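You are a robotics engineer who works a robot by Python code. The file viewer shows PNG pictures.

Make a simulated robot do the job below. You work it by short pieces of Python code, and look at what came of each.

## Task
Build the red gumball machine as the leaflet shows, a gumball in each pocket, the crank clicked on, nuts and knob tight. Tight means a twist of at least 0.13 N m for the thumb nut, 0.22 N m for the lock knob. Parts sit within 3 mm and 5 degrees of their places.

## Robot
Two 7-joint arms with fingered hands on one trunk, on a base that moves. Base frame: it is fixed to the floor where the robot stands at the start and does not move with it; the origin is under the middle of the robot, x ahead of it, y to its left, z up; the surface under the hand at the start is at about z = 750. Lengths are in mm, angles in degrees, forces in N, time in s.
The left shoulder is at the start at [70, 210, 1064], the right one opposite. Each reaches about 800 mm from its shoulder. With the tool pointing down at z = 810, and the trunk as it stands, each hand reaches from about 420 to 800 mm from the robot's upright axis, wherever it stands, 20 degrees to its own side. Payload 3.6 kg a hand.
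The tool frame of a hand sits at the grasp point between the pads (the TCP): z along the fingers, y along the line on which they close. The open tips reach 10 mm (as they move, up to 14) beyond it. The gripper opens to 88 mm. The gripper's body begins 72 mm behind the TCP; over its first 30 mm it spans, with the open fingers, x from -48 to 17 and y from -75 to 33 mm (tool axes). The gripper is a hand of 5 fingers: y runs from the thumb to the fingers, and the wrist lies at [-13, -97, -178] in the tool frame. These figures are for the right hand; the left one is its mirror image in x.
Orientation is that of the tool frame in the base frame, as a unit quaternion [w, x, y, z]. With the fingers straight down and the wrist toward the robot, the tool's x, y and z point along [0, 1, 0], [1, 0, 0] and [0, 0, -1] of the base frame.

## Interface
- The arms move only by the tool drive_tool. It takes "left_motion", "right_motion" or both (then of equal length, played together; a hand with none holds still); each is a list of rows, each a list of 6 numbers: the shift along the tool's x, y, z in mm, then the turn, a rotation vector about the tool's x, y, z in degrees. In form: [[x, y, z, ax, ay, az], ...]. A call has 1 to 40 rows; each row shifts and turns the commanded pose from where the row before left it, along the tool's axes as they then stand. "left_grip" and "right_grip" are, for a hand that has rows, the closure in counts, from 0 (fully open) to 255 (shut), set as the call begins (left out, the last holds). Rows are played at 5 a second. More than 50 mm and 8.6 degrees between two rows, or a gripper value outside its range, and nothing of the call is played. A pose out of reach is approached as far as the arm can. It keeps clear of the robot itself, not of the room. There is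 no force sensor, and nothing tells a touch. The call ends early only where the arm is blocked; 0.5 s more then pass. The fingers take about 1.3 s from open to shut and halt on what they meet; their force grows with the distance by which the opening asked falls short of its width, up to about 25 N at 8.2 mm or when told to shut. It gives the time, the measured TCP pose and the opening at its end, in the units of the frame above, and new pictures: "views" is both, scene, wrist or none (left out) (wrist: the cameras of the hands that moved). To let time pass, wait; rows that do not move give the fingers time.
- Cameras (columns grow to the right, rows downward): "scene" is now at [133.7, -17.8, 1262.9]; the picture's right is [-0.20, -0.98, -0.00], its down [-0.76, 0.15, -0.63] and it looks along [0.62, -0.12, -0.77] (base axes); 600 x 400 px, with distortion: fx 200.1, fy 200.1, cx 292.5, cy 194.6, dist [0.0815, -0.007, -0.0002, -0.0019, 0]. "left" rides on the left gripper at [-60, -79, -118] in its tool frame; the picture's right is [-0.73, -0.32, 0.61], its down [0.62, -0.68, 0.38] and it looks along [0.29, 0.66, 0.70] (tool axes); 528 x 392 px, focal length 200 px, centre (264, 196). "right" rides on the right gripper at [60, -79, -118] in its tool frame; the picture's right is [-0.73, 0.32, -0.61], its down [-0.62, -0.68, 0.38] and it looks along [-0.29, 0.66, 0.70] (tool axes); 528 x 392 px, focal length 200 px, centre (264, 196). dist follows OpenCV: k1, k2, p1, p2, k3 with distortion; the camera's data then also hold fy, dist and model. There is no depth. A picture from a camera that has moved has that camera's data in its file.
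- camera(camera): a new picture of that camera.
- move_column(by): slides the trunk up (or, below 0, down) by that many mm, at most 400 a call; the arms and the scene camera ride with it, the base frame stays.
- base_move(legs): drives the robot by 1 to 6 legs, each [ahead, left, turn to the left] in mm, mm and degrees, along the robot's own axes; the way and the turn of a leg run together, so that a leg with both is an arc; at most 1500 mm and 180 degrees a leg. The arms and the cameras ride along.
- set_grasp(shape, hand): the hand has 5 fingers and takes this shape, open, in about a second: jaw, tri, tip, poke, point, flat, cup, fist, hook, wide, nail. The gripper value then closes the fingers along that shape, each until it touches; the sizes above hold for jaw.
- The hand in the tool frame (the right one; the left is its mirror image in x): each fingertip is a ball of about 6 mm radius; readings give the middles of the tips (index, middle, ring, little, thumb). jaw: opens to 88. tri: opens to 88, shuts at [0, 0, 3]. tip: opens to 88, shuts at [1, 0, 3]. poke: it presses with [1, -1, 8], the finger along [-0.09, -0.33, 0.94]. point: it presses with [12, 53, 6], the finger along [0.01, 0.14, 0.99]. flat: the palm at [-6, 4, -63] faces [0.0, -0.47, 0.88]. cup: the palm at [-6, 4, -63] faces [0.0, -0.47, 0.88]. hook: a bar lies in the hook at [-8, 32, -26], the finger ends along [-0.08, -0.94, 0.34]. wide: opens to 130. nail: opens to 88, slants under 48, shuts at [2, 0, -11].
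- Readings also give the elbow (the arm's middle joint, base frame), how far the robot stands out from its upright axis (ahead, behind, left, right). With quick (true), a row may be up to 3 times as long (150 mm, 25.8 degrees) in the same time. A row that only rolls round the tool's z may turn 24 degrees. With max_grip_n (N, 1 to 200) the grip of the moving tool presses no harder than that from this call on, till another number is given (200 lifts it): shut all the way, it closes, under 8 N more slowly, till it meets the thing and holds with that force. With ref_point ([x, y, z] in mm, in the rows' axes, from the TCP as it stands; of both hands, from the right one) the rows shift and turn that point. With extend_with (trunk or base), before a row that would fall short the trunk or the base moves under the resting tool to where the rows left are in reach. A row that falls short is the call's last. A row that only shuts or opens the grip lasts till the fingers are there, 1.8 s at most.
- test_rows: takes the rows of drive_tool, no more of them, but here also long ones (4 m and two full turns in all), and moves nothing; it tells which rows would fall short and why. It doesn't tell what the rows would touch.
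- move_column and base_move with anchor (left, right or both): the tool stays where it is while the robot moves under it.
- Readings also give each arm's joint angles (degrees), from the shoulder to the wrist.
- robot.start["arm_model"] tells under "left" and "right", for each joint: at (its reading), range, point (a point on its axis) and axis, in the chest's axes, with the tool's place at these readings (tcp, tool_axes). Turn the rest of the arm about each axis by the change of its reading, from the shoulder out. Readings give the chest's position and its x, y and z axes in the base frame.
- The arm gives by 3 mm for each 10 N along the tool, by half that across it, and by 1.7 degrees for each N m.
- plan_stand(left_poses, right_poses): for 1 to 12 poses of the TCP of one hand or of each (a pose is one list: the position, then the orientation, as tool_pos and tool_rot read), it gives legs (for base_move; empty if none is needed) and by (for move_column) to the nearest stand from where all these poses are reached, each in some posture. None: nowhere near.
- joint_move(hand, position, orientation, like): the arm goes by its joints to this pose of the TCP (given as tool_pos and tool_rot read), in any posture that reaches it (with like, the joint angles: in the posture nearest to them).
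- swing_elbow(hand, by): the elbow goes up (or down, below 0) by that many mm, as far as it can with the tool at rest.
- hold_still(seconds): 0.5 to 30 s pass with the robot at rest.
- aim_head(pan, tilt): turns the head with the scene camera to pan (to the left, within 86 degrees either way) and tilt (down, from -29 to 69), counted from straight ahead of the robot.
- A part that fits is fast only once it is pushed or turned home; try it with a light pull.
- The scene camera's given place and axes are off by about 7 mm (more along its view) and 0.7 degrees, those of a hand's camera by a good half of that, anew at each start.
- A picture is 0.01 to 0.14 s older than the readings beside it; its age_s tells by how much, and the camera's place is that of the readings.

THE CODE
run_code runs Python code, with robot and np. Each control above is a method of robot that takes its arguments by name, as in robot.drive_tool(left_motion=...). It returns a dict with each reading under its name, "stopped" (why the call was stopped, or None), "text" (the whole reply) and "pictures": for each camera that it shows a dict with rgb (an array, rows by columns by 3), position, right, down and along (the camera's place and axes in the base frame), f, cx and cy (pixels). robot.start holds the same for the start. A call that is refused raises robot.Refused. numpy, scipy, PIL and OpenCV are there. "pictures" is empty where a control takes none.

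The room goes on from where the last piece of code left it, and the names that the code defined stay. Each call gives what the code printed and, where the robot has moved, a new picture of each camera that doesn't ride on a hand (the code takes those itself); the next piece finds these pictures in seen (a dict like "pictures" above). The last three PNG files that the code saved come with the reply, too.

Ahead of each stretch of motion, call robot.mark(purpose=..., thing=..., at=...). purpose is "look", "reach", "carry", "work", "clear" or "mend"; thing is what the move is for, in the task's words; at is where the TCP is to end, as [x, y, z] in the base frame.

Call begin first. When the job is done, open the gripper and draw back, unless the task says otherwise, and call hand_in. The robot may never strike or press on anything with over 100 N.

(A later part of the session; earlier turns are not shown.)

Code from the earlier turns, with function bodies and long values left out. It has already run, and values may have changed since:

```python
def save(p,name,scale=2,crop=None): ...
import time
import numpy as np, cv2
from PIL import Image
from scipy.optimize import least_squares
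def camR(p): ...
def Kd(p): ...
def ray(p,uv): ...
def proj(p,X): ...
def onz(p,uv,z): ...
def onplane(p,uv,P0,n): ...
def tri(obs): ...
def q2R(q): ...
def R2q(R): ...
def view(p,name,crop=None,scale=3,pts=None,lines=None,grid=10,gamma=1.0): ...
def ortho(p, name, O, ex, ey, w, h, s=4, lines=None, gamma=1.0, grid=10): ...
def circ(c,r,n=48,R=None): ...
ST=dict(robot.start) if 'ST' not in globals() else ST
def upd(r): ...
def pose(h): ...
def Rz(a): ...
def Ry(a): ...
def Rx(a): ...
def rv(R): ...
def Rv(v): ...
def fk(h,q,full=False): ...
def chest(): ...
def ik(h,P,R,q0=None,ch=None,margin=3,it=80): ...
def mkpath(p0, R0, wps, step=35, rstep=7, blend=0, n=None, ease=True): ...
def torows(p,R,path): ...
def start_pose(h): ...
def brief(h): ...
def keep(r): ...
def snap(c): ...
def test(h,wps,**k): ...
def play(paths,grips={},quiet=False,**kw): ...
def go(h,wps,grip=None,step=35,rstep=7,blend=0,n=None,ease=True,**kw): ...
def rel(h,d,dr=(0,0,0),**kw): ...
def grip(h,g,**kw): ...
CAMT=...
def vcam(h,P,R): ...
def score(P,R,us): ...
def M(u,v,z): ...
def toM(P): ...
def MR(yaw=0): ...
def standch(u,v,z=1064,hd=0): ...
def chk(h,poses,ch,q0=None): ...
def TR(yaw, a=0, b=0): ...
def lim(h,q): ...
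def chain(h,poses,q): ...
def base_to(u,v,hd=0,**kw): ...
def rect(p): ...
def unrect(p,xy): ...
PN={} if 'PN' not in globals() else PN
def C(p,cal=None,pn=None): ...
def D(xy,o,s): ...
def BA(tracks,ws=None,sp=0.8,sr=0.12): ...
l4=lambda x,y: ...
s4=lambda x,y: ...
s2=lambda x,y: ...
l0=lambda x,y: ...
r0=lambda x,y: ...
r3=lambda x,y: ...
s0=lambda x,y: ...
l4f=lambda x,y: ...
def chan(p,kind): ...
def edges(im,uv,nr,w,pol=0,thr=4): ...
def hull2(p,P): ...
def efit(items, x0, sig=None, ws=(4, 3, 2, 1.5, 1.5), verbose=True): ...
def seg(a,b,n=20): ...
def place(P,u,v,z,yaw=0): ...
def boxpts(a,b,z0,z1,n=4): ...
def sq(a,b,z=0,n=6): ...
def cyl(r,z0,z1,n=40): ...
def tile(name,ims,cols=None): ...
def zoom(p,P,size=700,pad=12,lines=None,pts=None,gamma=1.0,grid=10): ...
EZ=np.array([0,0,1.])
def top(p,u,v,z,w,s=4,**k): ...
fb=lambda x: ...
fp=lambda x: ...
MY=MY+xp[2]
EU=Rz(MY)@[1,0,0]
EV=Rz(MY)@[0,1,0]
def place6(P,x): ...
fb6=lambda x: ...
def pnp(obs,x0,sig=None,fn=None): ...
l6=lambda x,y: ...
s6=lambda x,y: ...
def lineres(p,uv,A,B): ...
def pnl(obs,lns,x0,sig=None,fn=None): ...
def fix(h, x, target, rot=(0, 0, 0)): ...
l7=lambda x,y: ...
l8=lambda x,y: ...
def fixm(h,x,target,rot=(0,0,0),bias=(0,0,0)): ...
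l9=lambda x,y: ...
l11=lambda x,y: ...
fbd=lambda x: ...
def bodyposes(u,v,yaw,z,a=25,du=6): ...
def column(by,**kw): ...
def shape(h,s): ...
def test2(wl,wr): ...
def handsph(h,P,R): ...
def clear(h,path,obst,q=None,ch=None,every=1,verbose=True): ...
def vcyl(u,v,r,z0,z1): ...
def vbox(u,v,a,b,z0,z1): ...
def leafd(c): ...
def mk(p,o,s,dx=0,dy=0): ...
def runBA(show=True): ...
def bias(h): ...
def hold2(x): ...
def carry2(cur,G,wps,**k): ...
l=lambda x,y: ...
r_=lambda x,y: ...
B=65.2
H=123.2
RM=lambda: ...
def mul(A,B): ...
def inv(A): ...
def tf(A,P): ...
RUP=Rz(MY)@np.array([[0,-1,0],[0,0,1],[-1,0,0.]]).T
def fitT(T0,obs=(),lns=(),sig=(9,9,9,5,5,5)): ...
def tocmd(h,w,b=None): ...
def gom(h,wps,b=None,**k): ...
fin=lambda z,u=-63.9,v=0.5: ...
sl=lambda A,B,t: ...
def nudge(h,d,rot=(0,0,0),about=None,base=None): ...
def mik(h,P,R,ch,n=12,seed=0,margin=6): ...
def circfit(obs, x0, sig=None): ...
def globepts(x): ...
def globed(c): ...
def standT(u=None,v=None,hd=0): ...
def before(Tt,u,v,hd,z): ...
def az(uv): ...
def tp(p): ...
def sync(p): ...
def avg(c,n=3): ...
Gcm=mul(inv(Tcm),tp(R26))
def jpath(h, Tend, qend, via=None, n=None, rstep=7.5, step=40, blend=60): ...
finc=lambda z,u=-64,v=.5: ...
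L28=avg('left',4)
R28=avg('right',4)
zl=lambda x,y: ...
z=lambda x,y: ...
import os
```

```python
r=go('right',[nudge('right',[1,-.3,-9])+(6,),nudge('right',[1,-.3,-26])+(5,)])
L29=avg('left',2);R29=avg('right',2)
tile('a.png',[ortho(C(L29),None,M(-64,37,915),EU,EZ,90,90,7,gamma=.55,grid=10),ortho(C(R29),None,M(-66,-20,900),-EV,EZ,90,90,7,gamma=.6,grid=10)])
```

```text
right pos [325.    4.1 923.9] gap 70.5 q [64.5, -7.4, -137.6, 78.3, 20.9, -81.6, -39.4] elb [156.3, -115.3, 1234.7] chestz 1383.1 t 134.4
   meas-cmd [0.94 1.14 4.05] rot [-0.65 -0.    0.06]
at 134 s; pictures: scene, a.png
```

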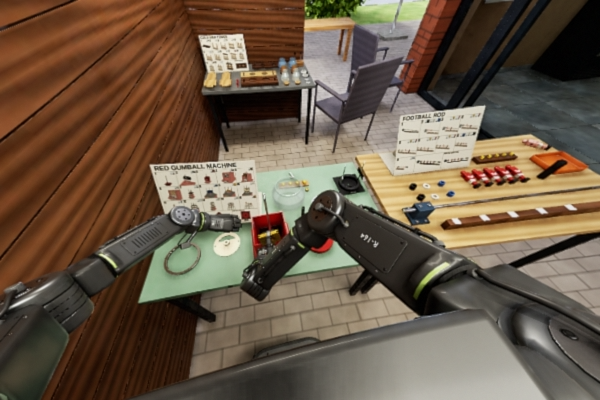

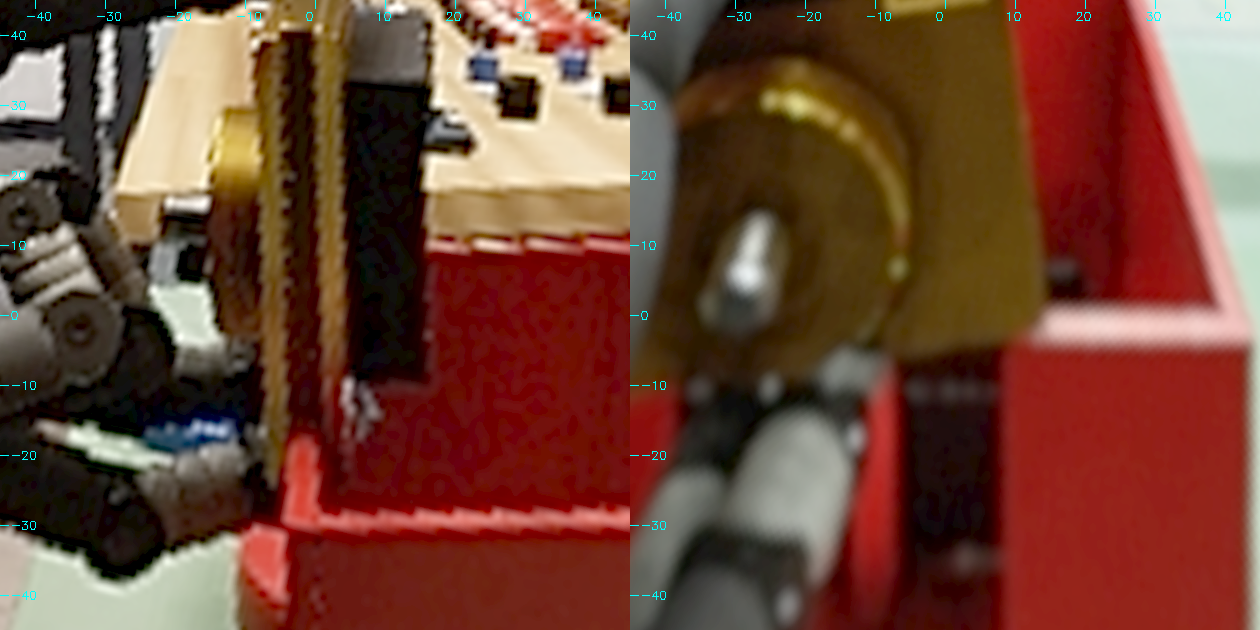

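```python
tile('a.png',[view(L29,None,(175,75,275,125),9.5,gamma=.55),view(R29,None,(185,150,325,310),6,gamma=.6)])
print(ST['right_fingertips'])
```

```text
[[6.9, 32.0, 5.6], [-6.7, 33.7, 3.8], [-21.2, -3.9, -54.5], [-30.3, -4.9, -58.7], [-4.6, -39.4, 3.1]]
at 134 s; pictures: a.png
```

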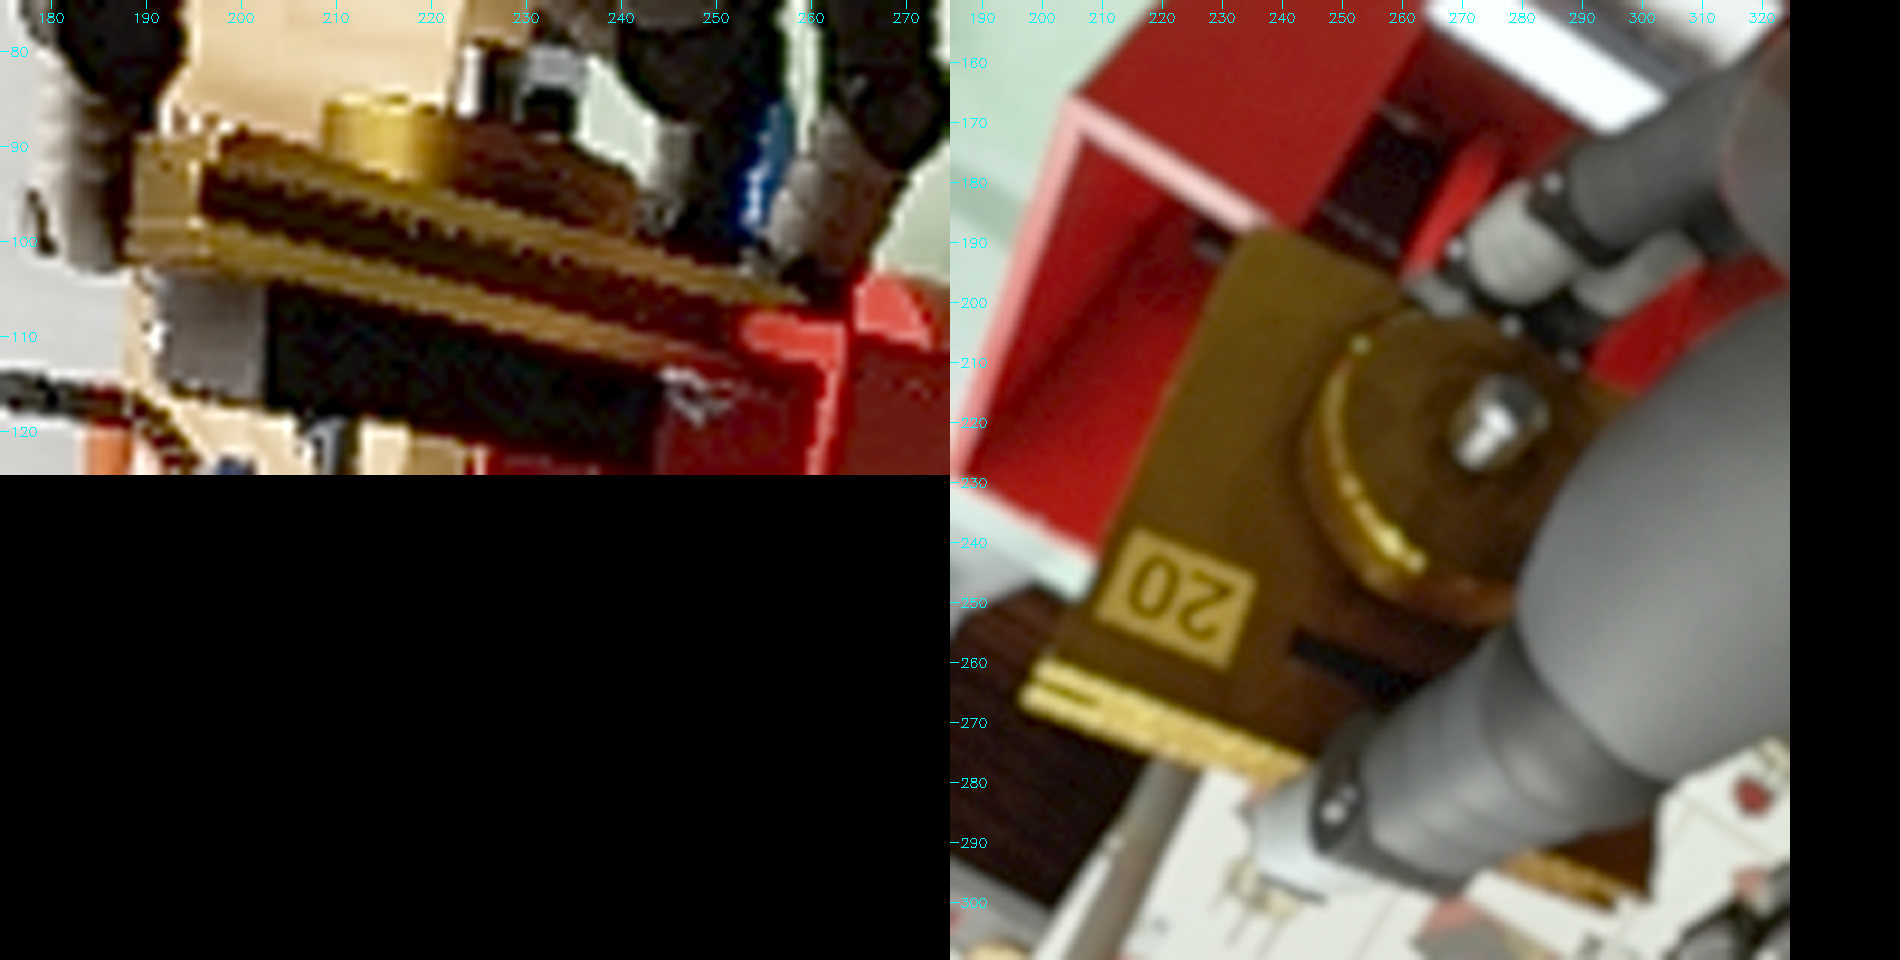

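```python
zl=lambda x,y:D((x,y),(175,75),9.5);z=lambda x,y:D((x-950,y),(185,150),6)
TB=(M(-.7,.5,774.5),Rz(MY))
def relock(p,T,obs,lns=(),sig=(3,3,3,.15,.15,.15)):
    # correct the picture's pose so that the known thing T fits
    PN.pop(p['id'],None);sig=np.array(sig,float)
    def f(n):
        c=C(p,pn=n);r=[proj(c,tf(T,P))-uv for uv,P in obs]+[[lineres(c,uv,tf(T,A),tf(T,B))] for uv,A,B in lns]
        return np.r_[np.concatenate(r)/.5,n/sig]
    o=least_squares(f,np.zeros(6));PN[p['id']]=o.x;print('relock',p['id'],o.x,'res',f(o.x)[:-6]*.5)
relock(R29,TB,[(z(1068,92),(-B,-B,H)),(z(950,478),(B,-B,H))],[(z(1290,235),(-B,-30,H),(-B,-30,0)),(z(1425,0),(-B,-30,H),(-B,-30,0)),(z(1200,177),(-B,-B,H),(-B,B,H)),(z(1150,0),(-B,-B,H),(-B,-B,0))])
relock(L29,TB,[(zl(748,312),(-B,30,H)),(zl(743,346),(-B+4,30,H)),(zl(850,324),(-B,B,H))])
Tn=mul(tp(R29),inv(Gcm));Tn=(M(-64,0,893),RUP)
Tm=fitT(Tn,[(R29,z(1243,228),(35.3,0,5.5)),(R29,z(1040,658),(35.3,66.5,5.5)),(R29,z(1650,897),(-35.3,66.5,5.5)),(R29,z(1018,708),(35.3,66.5,-5.5)),
 (L29,zl(218,122),(-35.3,66.5,5.5)),(L29,zl(208,272),(-35.3,66.5,-5.5)),(L29,zl(135,138),(35.3,66.5,5.5)),(L29,zl(128,262),(35.3,66.5,-5.5)),(L29,zl(808,298),(-35.3,0,5.5))],sig=(20,20,20,20,20,20))
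print(toM(tf(Tm,[[29.5,0,0],[-29.5,0,0],[35.3,0,5],[0,66,0]])))
```

```text
relock 60 [-0.46 -0.07  1.91  0.1  -0.02 -0.1 ] res [-0.31  0.16 -0.5  -0.42  0.5  -1.13  0.25 -0.19]
relock 59 [ 2.26  2.21  2.68 -0.1   0.01  0.01] res [-0.8  -0.31 -0.93 -0.04  1.45  0.38]
pnl [ 4.2   0.95  1.5  -5.67 -2.55  3.55] sd [0.41 0.27 0.14 0.21 0.38 0.33] 
 res [ 1.52 -0.89  0.13 -0.13 -0.94  0.48  1.31 -2.55  1.07  0.64  0.71 -2.28 -4.55  2.72 -4.71 -0.47  0.63  1.37]
[[-58.04 -28.35 897.45]
 [-61.56  30.25 891.55]
 [-62.68 -34.43 897.82]
 [-62.92   7.37 960.11]]
at 134 s; pictures: none, as the robot has not moved
```

```python
ob=[(R29,z(1243,228),(1,0,1)),(R29,z(1040,658),(1,1,1)),(R29,z(1650,897),(-1,1,1)),(R29,z(1018,708),(1,1,-1)),
 (L29,zl(218,122),(-1,1,1)),(L29,zl(208,272),(-1,1,-1)),(L29,zl(135,138),(1,1,1)),(L29,zl(128,262),(1,1,-1)),(L29,zl(808,298),(-1,0,.85))]
fn=lambda P,x:tf((Tn[0]+Rz(MY)@x[:3],Rz(MY)@Rv(x[3:6])@Rz(-MY)@Tn[1]),np.array(P)*x[6:9])
x=pnl(ob,[],[0,0,0,0,0,0,35.3,66.5,6.3],[20]*6+[1,1,1],fn)
print(toM(fn([[29.5/35.3,0,0],[-29.5/35.3,0,0],[1,0,1],[0,1,0]],x)))
print(toM(C(R29)['position']),toM(C(L29)['position']))
```

```text
pnl [ 4.39  1.08  2.73 -5.56 -2.57  3.43 35.26 65.27  6.9 ] sd [0.45 0.29 0.35 0.22 0.41 0.34 0.19 0.35 0.19] 
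 res [ 1.54 -0.84  0.39 -1.   -0.27  0.15  0.91 -1.92  1.12 -0.68  0.39 -0.34 -4.39  1.61 -4.79  0.92 -0.37  1.01]
[[-57.92 -28.19 898.62]
 [-61.3   30.36 892.83]
 [-64.47 -34.38 898.9 ]
 [-62.72   7.32 960.62]]
[-194.07  -28.84 1005.39] [-59.39 256.62 983.65]
at 134 s; pictures: none, as the robot has not moved
```

```python
ob2=ob[:6]+ob[8:]
x=pnl(ob2,[(L29,zl(135,138),(1,1,1),(-1,1,1)),(L29,zl(128,262),(1,1,-1),(-1,1,-1))],[0,0,0,0,0,0,35.3,66.5,6.3],[20]*6+[1,1,1],fn)
print(toM(fn([[29.5/35.3,0,0],[-29.5/35.3,0,0],[1,0,1],[0,1,0]],x)))
```

```text
pnl [ 4.21  0.29  2.91 -6.29 -2.37  3.52 35.26 65.8   6.8 ] sd [0.47 0.32 0.37 0.25 0.41 0.5  0.19 0.36 0.19] 
 res [ 0.43 -0.82 -0.45  0.8  -0.32  0.53  0.24 -0.38  0.87 -0.69  0.23 -0.57 -0.44  0.87 -0.1  -0.6 ]
[[-58.05 -28.95 899.17]
 [-61.53  29.53 892.64]
 [-64.49 -35.13 899.56]
 [-62.72   7.41 961.26]]
at 134 s; pictures: none, as the robot has not moved
```

```python
robot.mark(purpose='mend',thing='coin mechanism',at=finc(845)[0].tolist())
o=M(-60,0,896)
r=go('right',[nudge('right',[0,0,11])+(6,),nudge('right',[-2.5,0,13],(3,1,-3),o)+(4,)],rstep=3)
L30=avg('left',3);R30=avg('right',3);print(ST['right_fingertips'])
tile('a.png',[view(L30,None,(170,75,270,125),9.5,gamma=.55),view(R30,None,(185,150,325,310),6,gamma=.6)])
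```

```text
right pos [322.8   2.1 934.6] gap 70.8 q [68.3, -8.2, -138.5, 81.8, 25.8, -81.3, -34.2] elb [164.6, -113.3, 1255.7] chestz 1384.7 t 136.1
   meas-cmd [ 0.82 -0.13  1.53] rot [-0.42  0.23  0.05]
[[7.7, 35.5, 4.8], [-8.8, 35.0, 4.7], [-21.2, -3.9, -54.5], [-30.3, -4.9, -58.7], [2.7, -36.7, 3.9]]
at 136 s; pictures: scene, a.png
```

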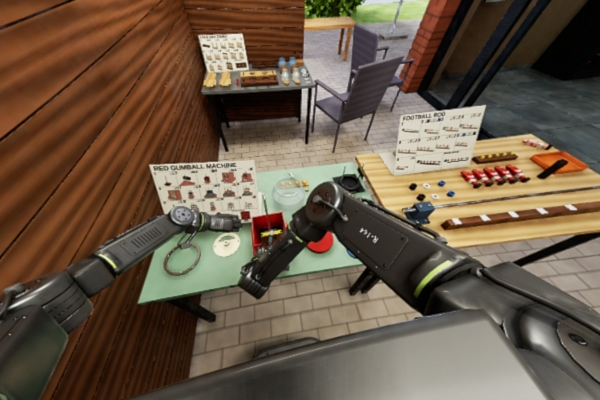

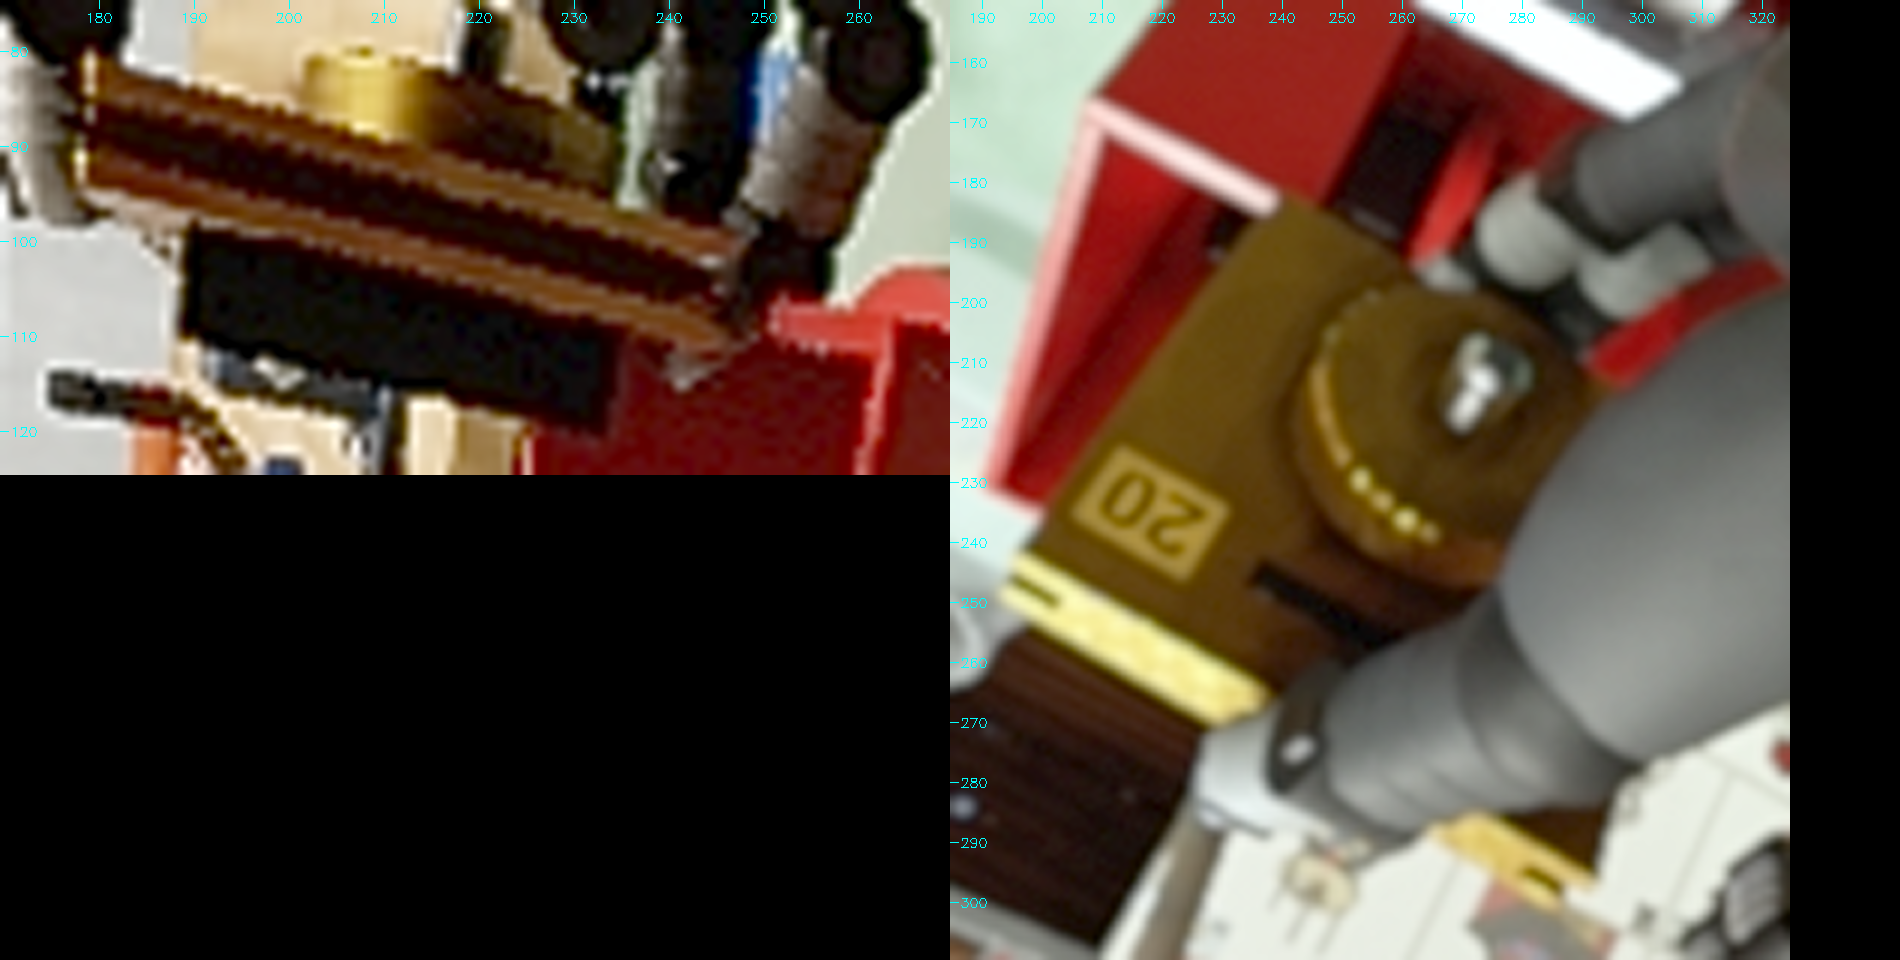

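```python
zl=lambda x,y:D((x,y),(170,75),9.5)
relock(R30,TB,[(z(1088,92),(-B,-B,H)),(z(985,484),(B,-B,H))],[(z(1325,207),(-B,-30,H),(-B,-30,0)),(z(1428,15),(-B,-30,H),(-B,-30,0)),(z(1270,193),(-B,-B,H),(-B,B,H)),(z(1155,0),(-B,-B,H),(-B,-B,0))])
relock(L30,TB,[(zl(778,300),(-B,30,H)),(zl(770,337),(-B+4,30,H)),(zl(893,320),(-B,B,H))])
ob=[(R30,z(1287,197),(1,0,1)),(R30,z(1018,553),(1,1,1)),(R30,z(1597,880),(-1,1,1)),(R30,z(997,600),(1,1,-1)),(R30,z(1555,908),(-1,1,-1)),
 (L30,zl(93,52),(-1,1,1)),(L30,zl(80,208),(-1,1,-1)),(L30,zl(745,232),(-1,0,1)),(L30,zl(728,352),(-1,0,-1))]
x=pnl(ob,[],[0,0,10,0,0,0,35.3,66,6.5],[20]*6+[1,1,1],fn)
print(toM(fn([[29.5/35.3,0,0],[-29.5/35.3,0,0],[1,0,1],[0,1,0]],x)))
```

```text
relock 62 [ 3.04 -2.57 -2.44 -0.16 -0.18  0.14] res [ 0.47  0.15  0.02  1.53  0.85  1.48  0.98 -1.15]
relock 61 [ 0.33  0.84  0.96 -0.03  0.    0.02] res [-0.39  0.09 -0.21  0.11  0.5  -0.16]
pnl [ 2.21  1.19  7.29  6.71 -1.44  5.9  35.08 65.65  6.42] sd [0.45 0.36 0.33 0.34 0.34 0.72 0.2  0.3  0.18] 
 res [ 0.38 -0.47 -1.39 -0.28  0.23  0.31  1.17  0.54 -0.59  0.64  0.69  0.49  0.99 -0.98 -0.01  0.01 -0.27  0.38]
[[-58.73 -27.78 896.91]
 [-64.84  30.15 903.68]
 [-64.52 -34.12 896.05]
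 [-63.03  -6.56 965.47]]
at 136 s; pictures: none, as the robot has not moved
```

```python
r=go('right',[nudge('right',[0,0,7],(-4,0,0),M(-62,0,900))+(4,)],rstep=3)
L31=avg('left',3);R31=avg('right',4);print(ST['right_fingertips'])
tile('a.png',[view(L31,None,(165,70,270,135),9,gamma=.55),view(R31,None,(185,145,325,305),6,gamma=.6)])
```

```text
right pos [322.4   4.  940.3] gap 71.1 q [71.2, -12.8, -143.3, 81.0, 32.2, -81.1, -33.3] elb [170.4, -91.3, 1263.4] chestz 1385.0 t 137.4
   meas-cmd [-0.03 -0.63  0.34] rot [-0.03 -0.02  0.22]
[[7.7, 37.3, 6.3], [-6.7, 35.1, 3.7], [-21.2, -3.9, -54.5], [-30.3, -4.9, -58.7], [-1.0, -35.9, 4.1]]
at 137 s; pictures: scene, a.png
```

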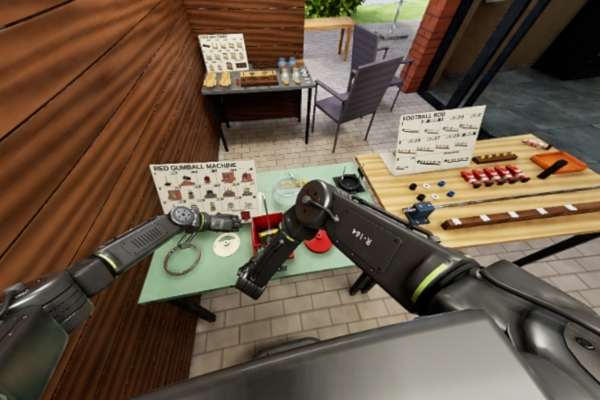

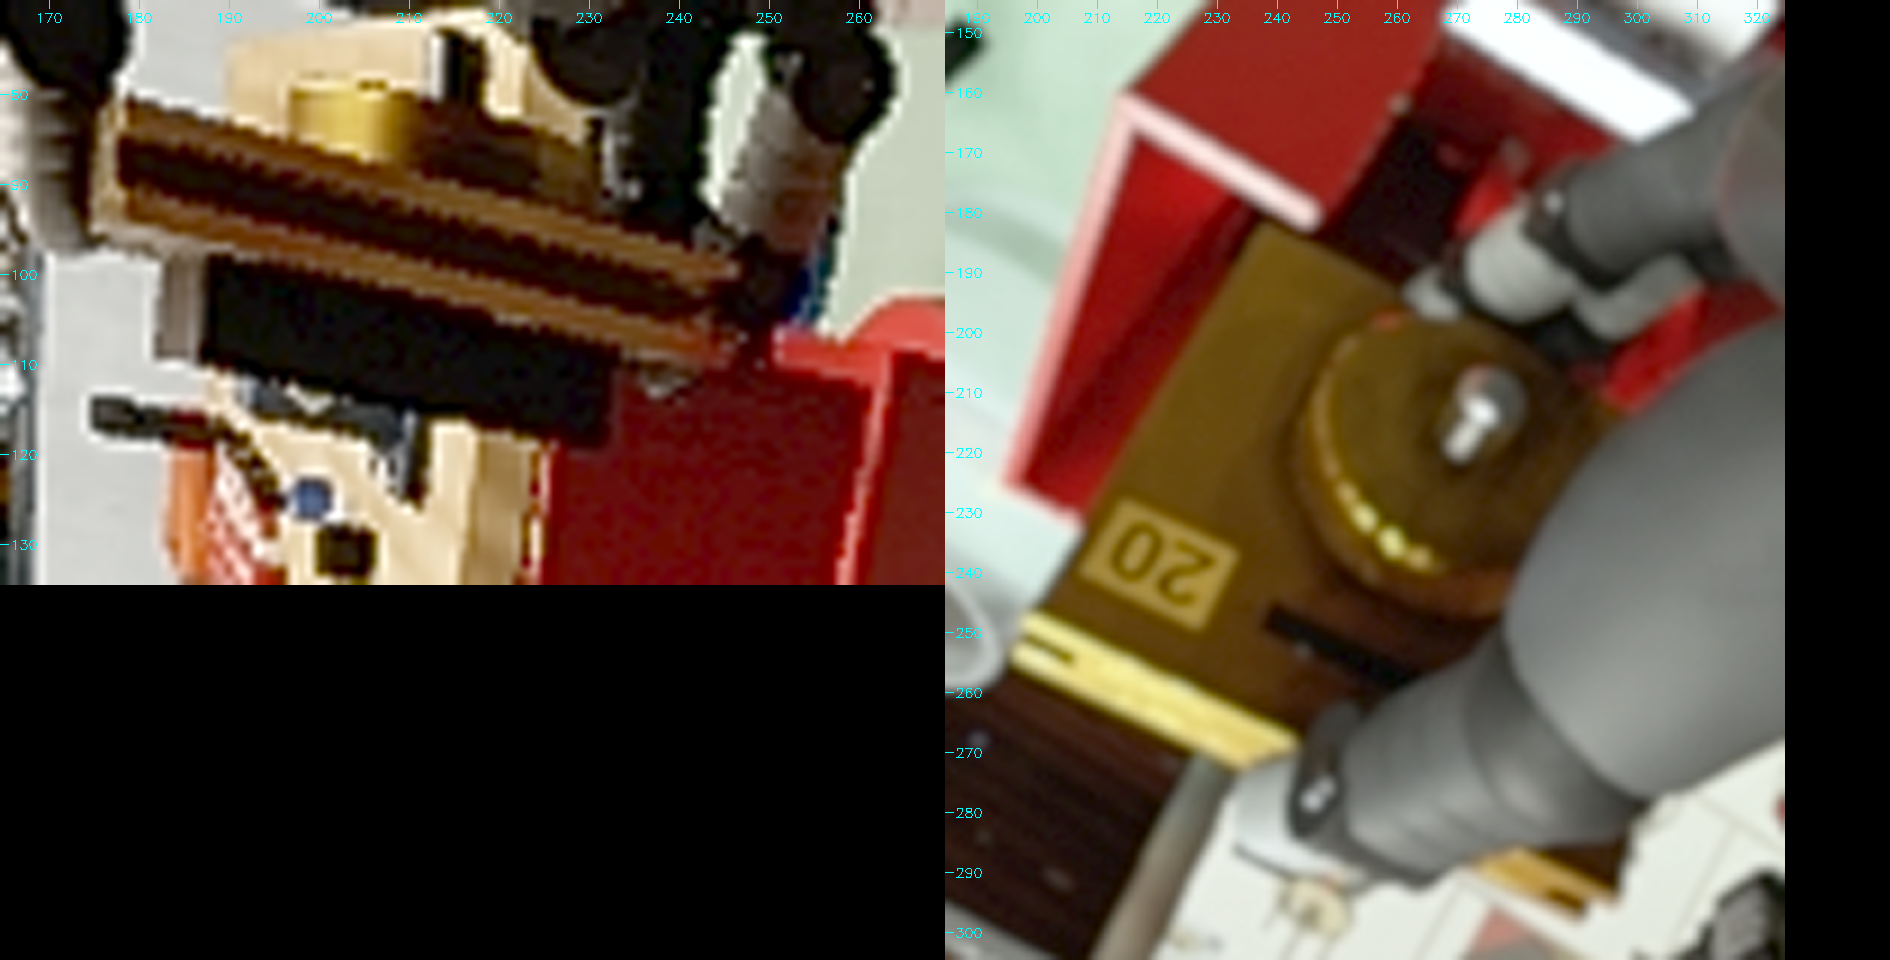

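```python
zl=lambda x,y:D((x,y),(165,70),9);z=lambda x,y:D((x-945,y),(185,145),6)
relock(R31,TB,[(z(1116,92),(-B,-B,H)),(z(1003,482),(B,-B,H)),(z(1325,205),(-B,-30,H))],[(z(1440,35),(-B,-30,H),(-B,-30,0)),(z(1187,0),(-B,-B,H),(-B,-B,0))])
relock(L31,TB,[(zl(780,330),(-B,30,H)),(zl(773,360),(-B+4,30,H)),(zl(893,352),(-B,B,H))])
ob=[(R31,z(1262,220),(1,0,1)),(R31,z(1025,608),(1,1,1)),(R31,z(1622,883),(-1,1,1)),(R31,z(1005,662),(1,1,-1)),(R31,z(1585,920),(-1,1,-1)),
 (L31,zl(130,98),(-1,1,1)),(L31,zl(118,240),(-1,1,-1)),(L31,zl(742,258),(-1,0,1)),(L31,zl(728,372),(-1,0,-1))]
x=pnl(ob,[],[0,0,10,0,0,0,35.3,66,6.5],[20]*6+[1,1,1],fn)
print(toM(fn([[29.5/35.3,0,0],[-29.5/35.3,0,0],[1,0,1],[0,1,0]],x)))
x1=pnl(ob[:5],[],x,[20]*6+[.01]*3,fn)
Tm=(Tn[0]+Rz(MY)@x[:3],Rz(MY)@Rv(x[3:6])@Rz(-MY)@Tn[1])
print('yaw of hand since grasp model',rv(Rz(-MY)@mul(tp(R31),inv(Gcm))[1]@RUP.T@Rz(MY)))
```

```text
relock 64 [ 0.09 -0.39 -0.08 -0.02 -0.07  0.01] res [-0.02 -1.04 -0.06  0.46 -0.08  0.45  0.85 -1.07]
relock 63 [ 0.19  0.47  0.87 -0.01  0.    0.04] res [-0.22  0.02 -0.1   0.61  0.26 -0.53]
pnl [ 0.71 -0.16 13.03 -2.13 -0.33  4.39 35.59 65.6   6.42] sd [0.45 0.34 0.35 0.33 0.35 0.7  0.17 0.3  0.18] 
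 res [-0.25  0.09 -0.82  0.61  0.52  1.37  1.15 -0.64 -1.53 -0.39  0.37 -0.61  0.98 -0.58  0.41  0.04  0.12  0.49]
[[-61.02 -29.8  907.14]
 [-65.56  29.47 904.92]
 [-66.97 -36.12 907.33]
 [-63.76   2.26 971.58]]
pnl [ 1.03 -0.25 13.08 -2.16 -1.31  4.74 35.59 65.6   6.42] sd [0.79 0.35 0.28 0.42 0.82 1.12 0.   0.   0.  ] 
 res [-0.53  0.4  -0.84  0.14  1.15  0.77  1.06 -0.72 -0.96 -0.56]
yaw of hand since grasp model [-1.08  0.88 -2.93]
at 137 s; pictures: none, as the robot has not moved
```

```python
def align(h,Tnow,Ttar,pic=None):
    # command that moves a held part from Tnow to Ttar
    b=(pose(h)[0] if pic is None else C(pic)['position']-camR(C(pic))@CAMT[h][1].T@CAMT[h][0])-start_pose(h)[0]
    p,R=start_pose(h);Q=Ttar[1]@Tnow[1].T
    return (Ttar[0]+Q@(p+b-Tnow[0])-b,Q@R)
w=align('right',Tm,(M(-63.9,.5,902.5),RUP),R31)
print(test('right',[w,nudge('right',[0,0,-60],base=w)])[:150])
r=go('right',[w+(3,)],rstep=2.5)
L32=avg('left',3);R32=avg('right',4);print(ST['right_fingertips'])
tile('a.png',[view(L32,None,(165,70,270,135),9,gamma=.55),view(R32,None,(185,145,325,305),6,gamma=.6)])
```

```text
every row is in reach
right fingertips at the last pose, as now bent (base frame): [[323.0, -4.0, 840.0], [329.0, 10.0, 843.0], [286.0, 51.0, 884.0], 
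right pos [322.2   4.7 937.2] gap 72.0 q [69.7, -12.9, -141.2, 78.2, 34.1, -81.7, -32.3] elb [164.6, -89.2, 1260.7] chestz 1385.0 t 138.6
   meas-cmd [0.24 0.37 0.75] rot [-0.26 -0.08  0.08]
[[7.7, 37.3, 6.3], [-6.7, 35.1, 3.7], [-21.2, -3.9, -54.5], [-30.3, -4.9, -58.7], [0.1, -34.8, 3.7]]
at 139 s; pictures: scene, a.png
```

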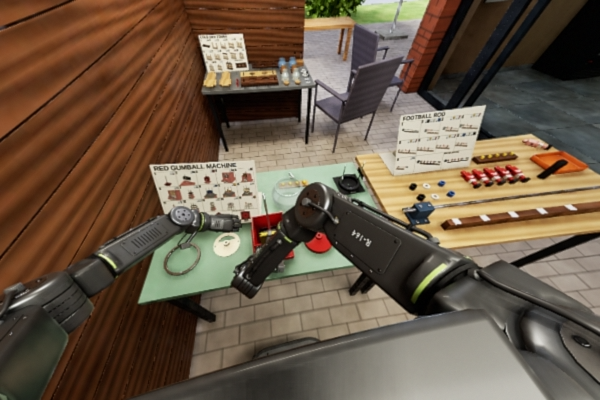

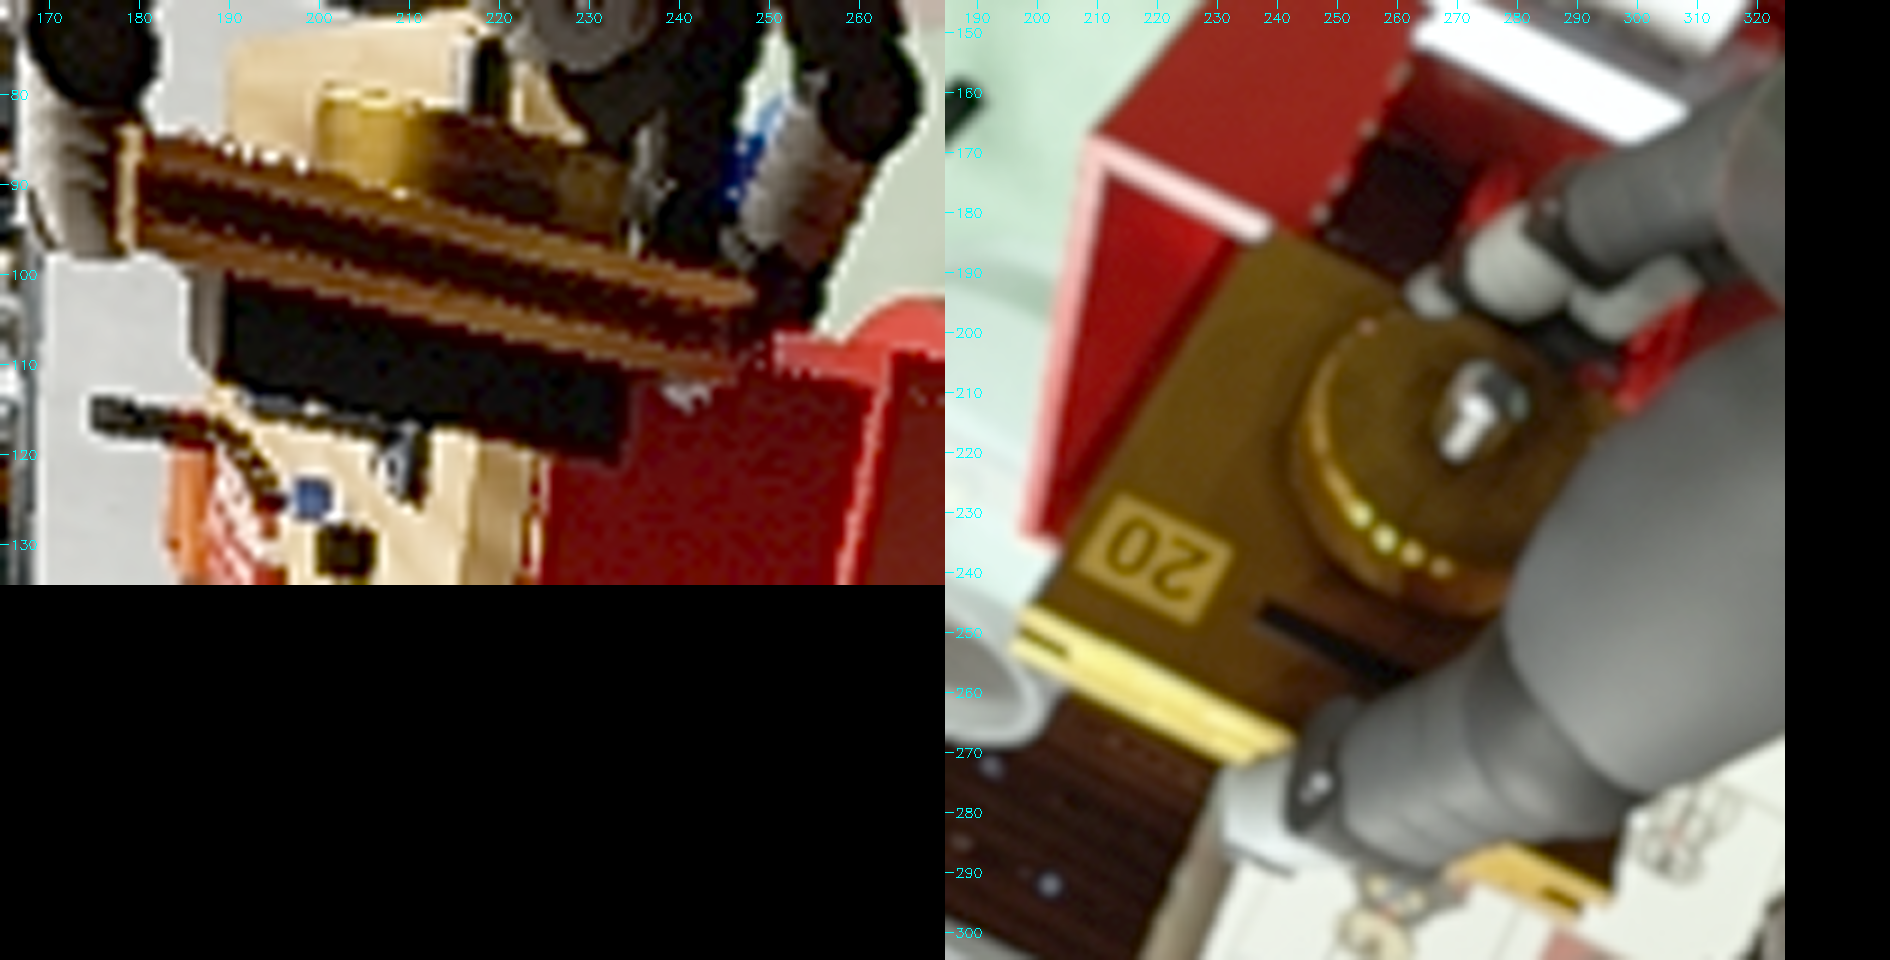

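```python
robot.mark(purpose='carry',thing='coin mechanism',at=nudge('right',[0,0,-58])[0].tolist())
r=go('right',[nudge('right',[0,0,-14])+(3.5,)])
R33=avg('right',2);print(ST['right_fingertips'])
tile('a.png',[view(R33,None,(185,145,325,305),4,gamma=.6)])
```

```text
right pos [322.2   4.  924.7] gap 71.5 q [67.0, -12.4, -140.5, 75.3, 32.0, -81.3, -33.5] elb [161.7, -90.8, 1246.8] chestz 1382.9 t 140.1
   meas-cmd [ 0.24 -0.33  2.25] rot [-0.19 -0.04 -0.1 ]
[[7.2, 36.5, 6.4], [-8.0, 36.1, 4.1], [-21.2, -3.9, -54.5], [-30.3, -4.9, -58.7], [2.2, -36.1, 4.2]]
at 140 s; pictures: scene, a.png
```

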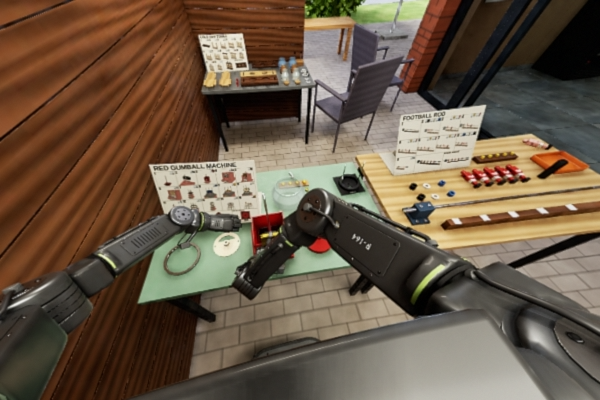

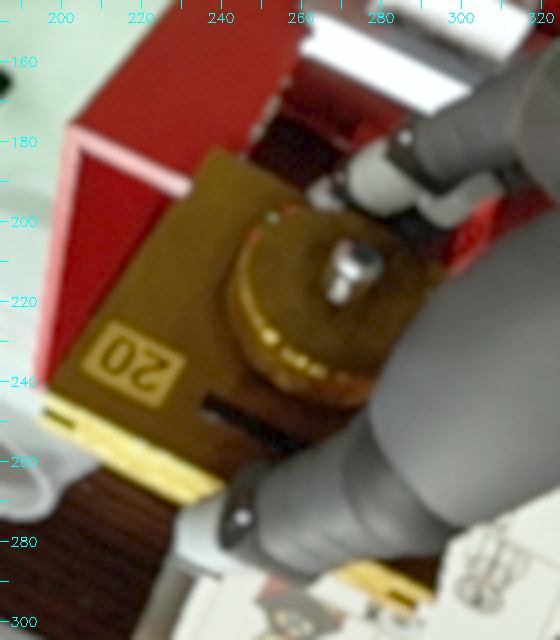

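```python
L33=avg('left',3)
tile('a.png',[view(L33,None,(175,75,280,130),9,gamma=.5)])
```

```text
at 140 s; pictures: a.png
```

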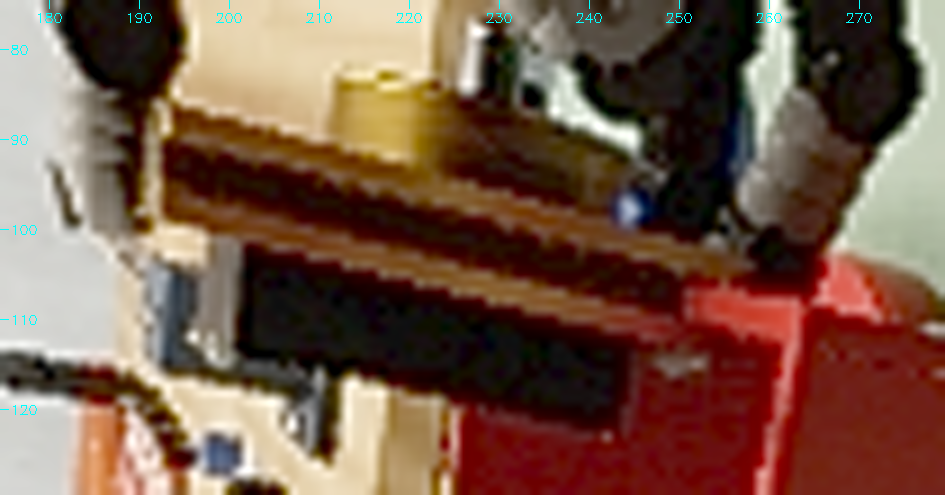

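```python
r=go('right',[nudge('right',[0,-.6,-8])+(4,),nudge('right',[0,-.6,-41])+(8,)])
R34=avg('right',2);L34=avg('left',2);print(ST['right_fingertips'])
tile('a.png',[view(R34,None,(185,135,335,305),4,gamma=.6),view(L34,None,(215,70,325,140),8,gamma=.5)])
```

```text
right pos [321.8   4.9 883. ] gap 72.0 q [54.7, -9.1, -132.1, 63.9, 19.5, -79.6, -41.3] elb [131.6, -96.2, 1192.2] chestz 1382.6 t 142.2
   meas-cmd [-0.05  1.16  1.55] rot [-0.33 -0.12 -0.1 ]
[[7.2, 36.5, 6.4], [-7.0, 34.9, 4.0], [-21.2, -3.9, -54.5], [-30.3, -4.9, -58.7], [-0.5, -35.3, 3.5]]
at 142 s; pictures: scene, a.png
```

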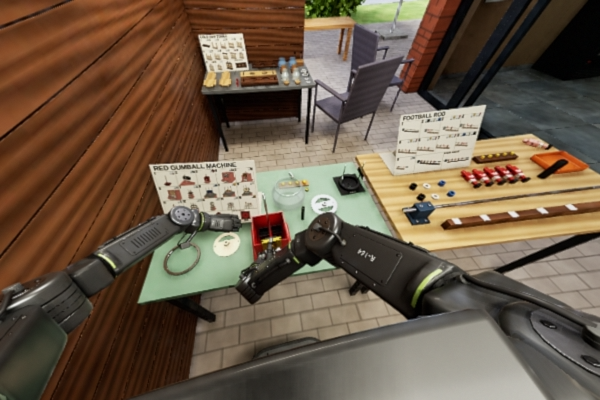

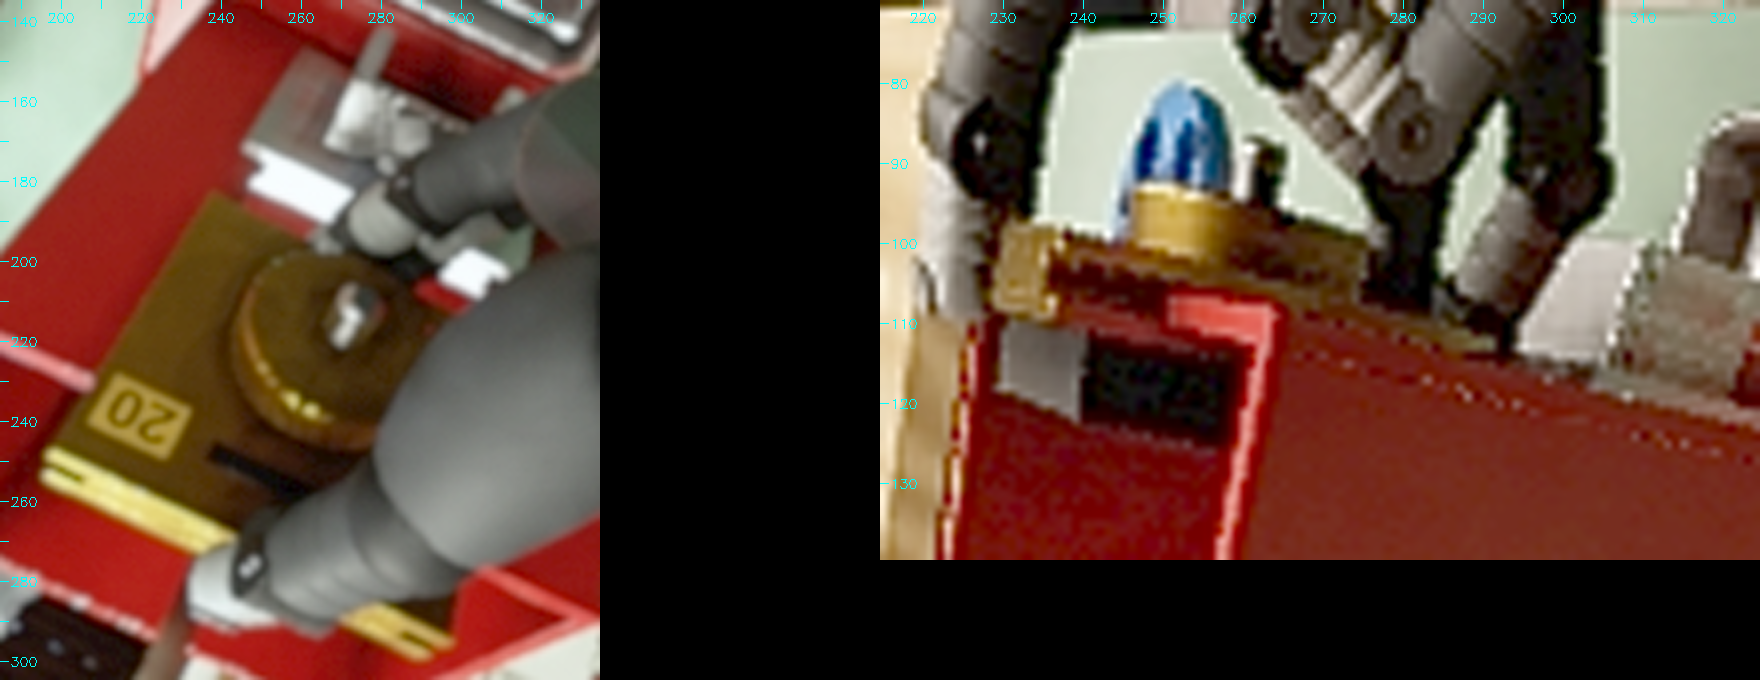

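```python
robot.mark(purpose='clear',thing='coin mechanism',at=nudge('right',[-45,0,10])[0].tolist())
w=nudge('right',[0,0,-1.5]);r=play({'right':[w]*4},{'right':55},quiet=True);print(ST['right_fingertips'])
r=go('right',[nudge('right',[-20,0,0])+(4,),nudge('right',[-45,0,10])+(12,)])
R35=avg('right',3);L35=avg('left',3)
tile('a.png',[zoom(R35,[M(-70,50,780),M(-70,-50,780),M(-70,50,905),M(-70,-50,905)],800,gamma=.6),view(L35,None,(215,70,325,140),8,gamma=.5)])
```

```text
[[7.0, 38.9, 5.1], [-8.1, 34.9, 3.2], [-21.2, -3.9, -54.5], [-30.3, -4.9, -58.7], [0.1, -37.6, 4.1]]
right pos [278.6  11.8 891.9] gap 68.8 q [10.9, 0.2, -67.3, 73.4, -42.4, -77.3, -83.3] elb [-40.9, -107.7, 1084.4] chestz 1385.0 t 147.2
   meas-cmd [ 0.98 -0.25  1.95] rot [-0.26 -0.08  0.08]
zoom 71 right origin (173, 149) scale 5.195
at 147 s; pictures: scene, a.png
```

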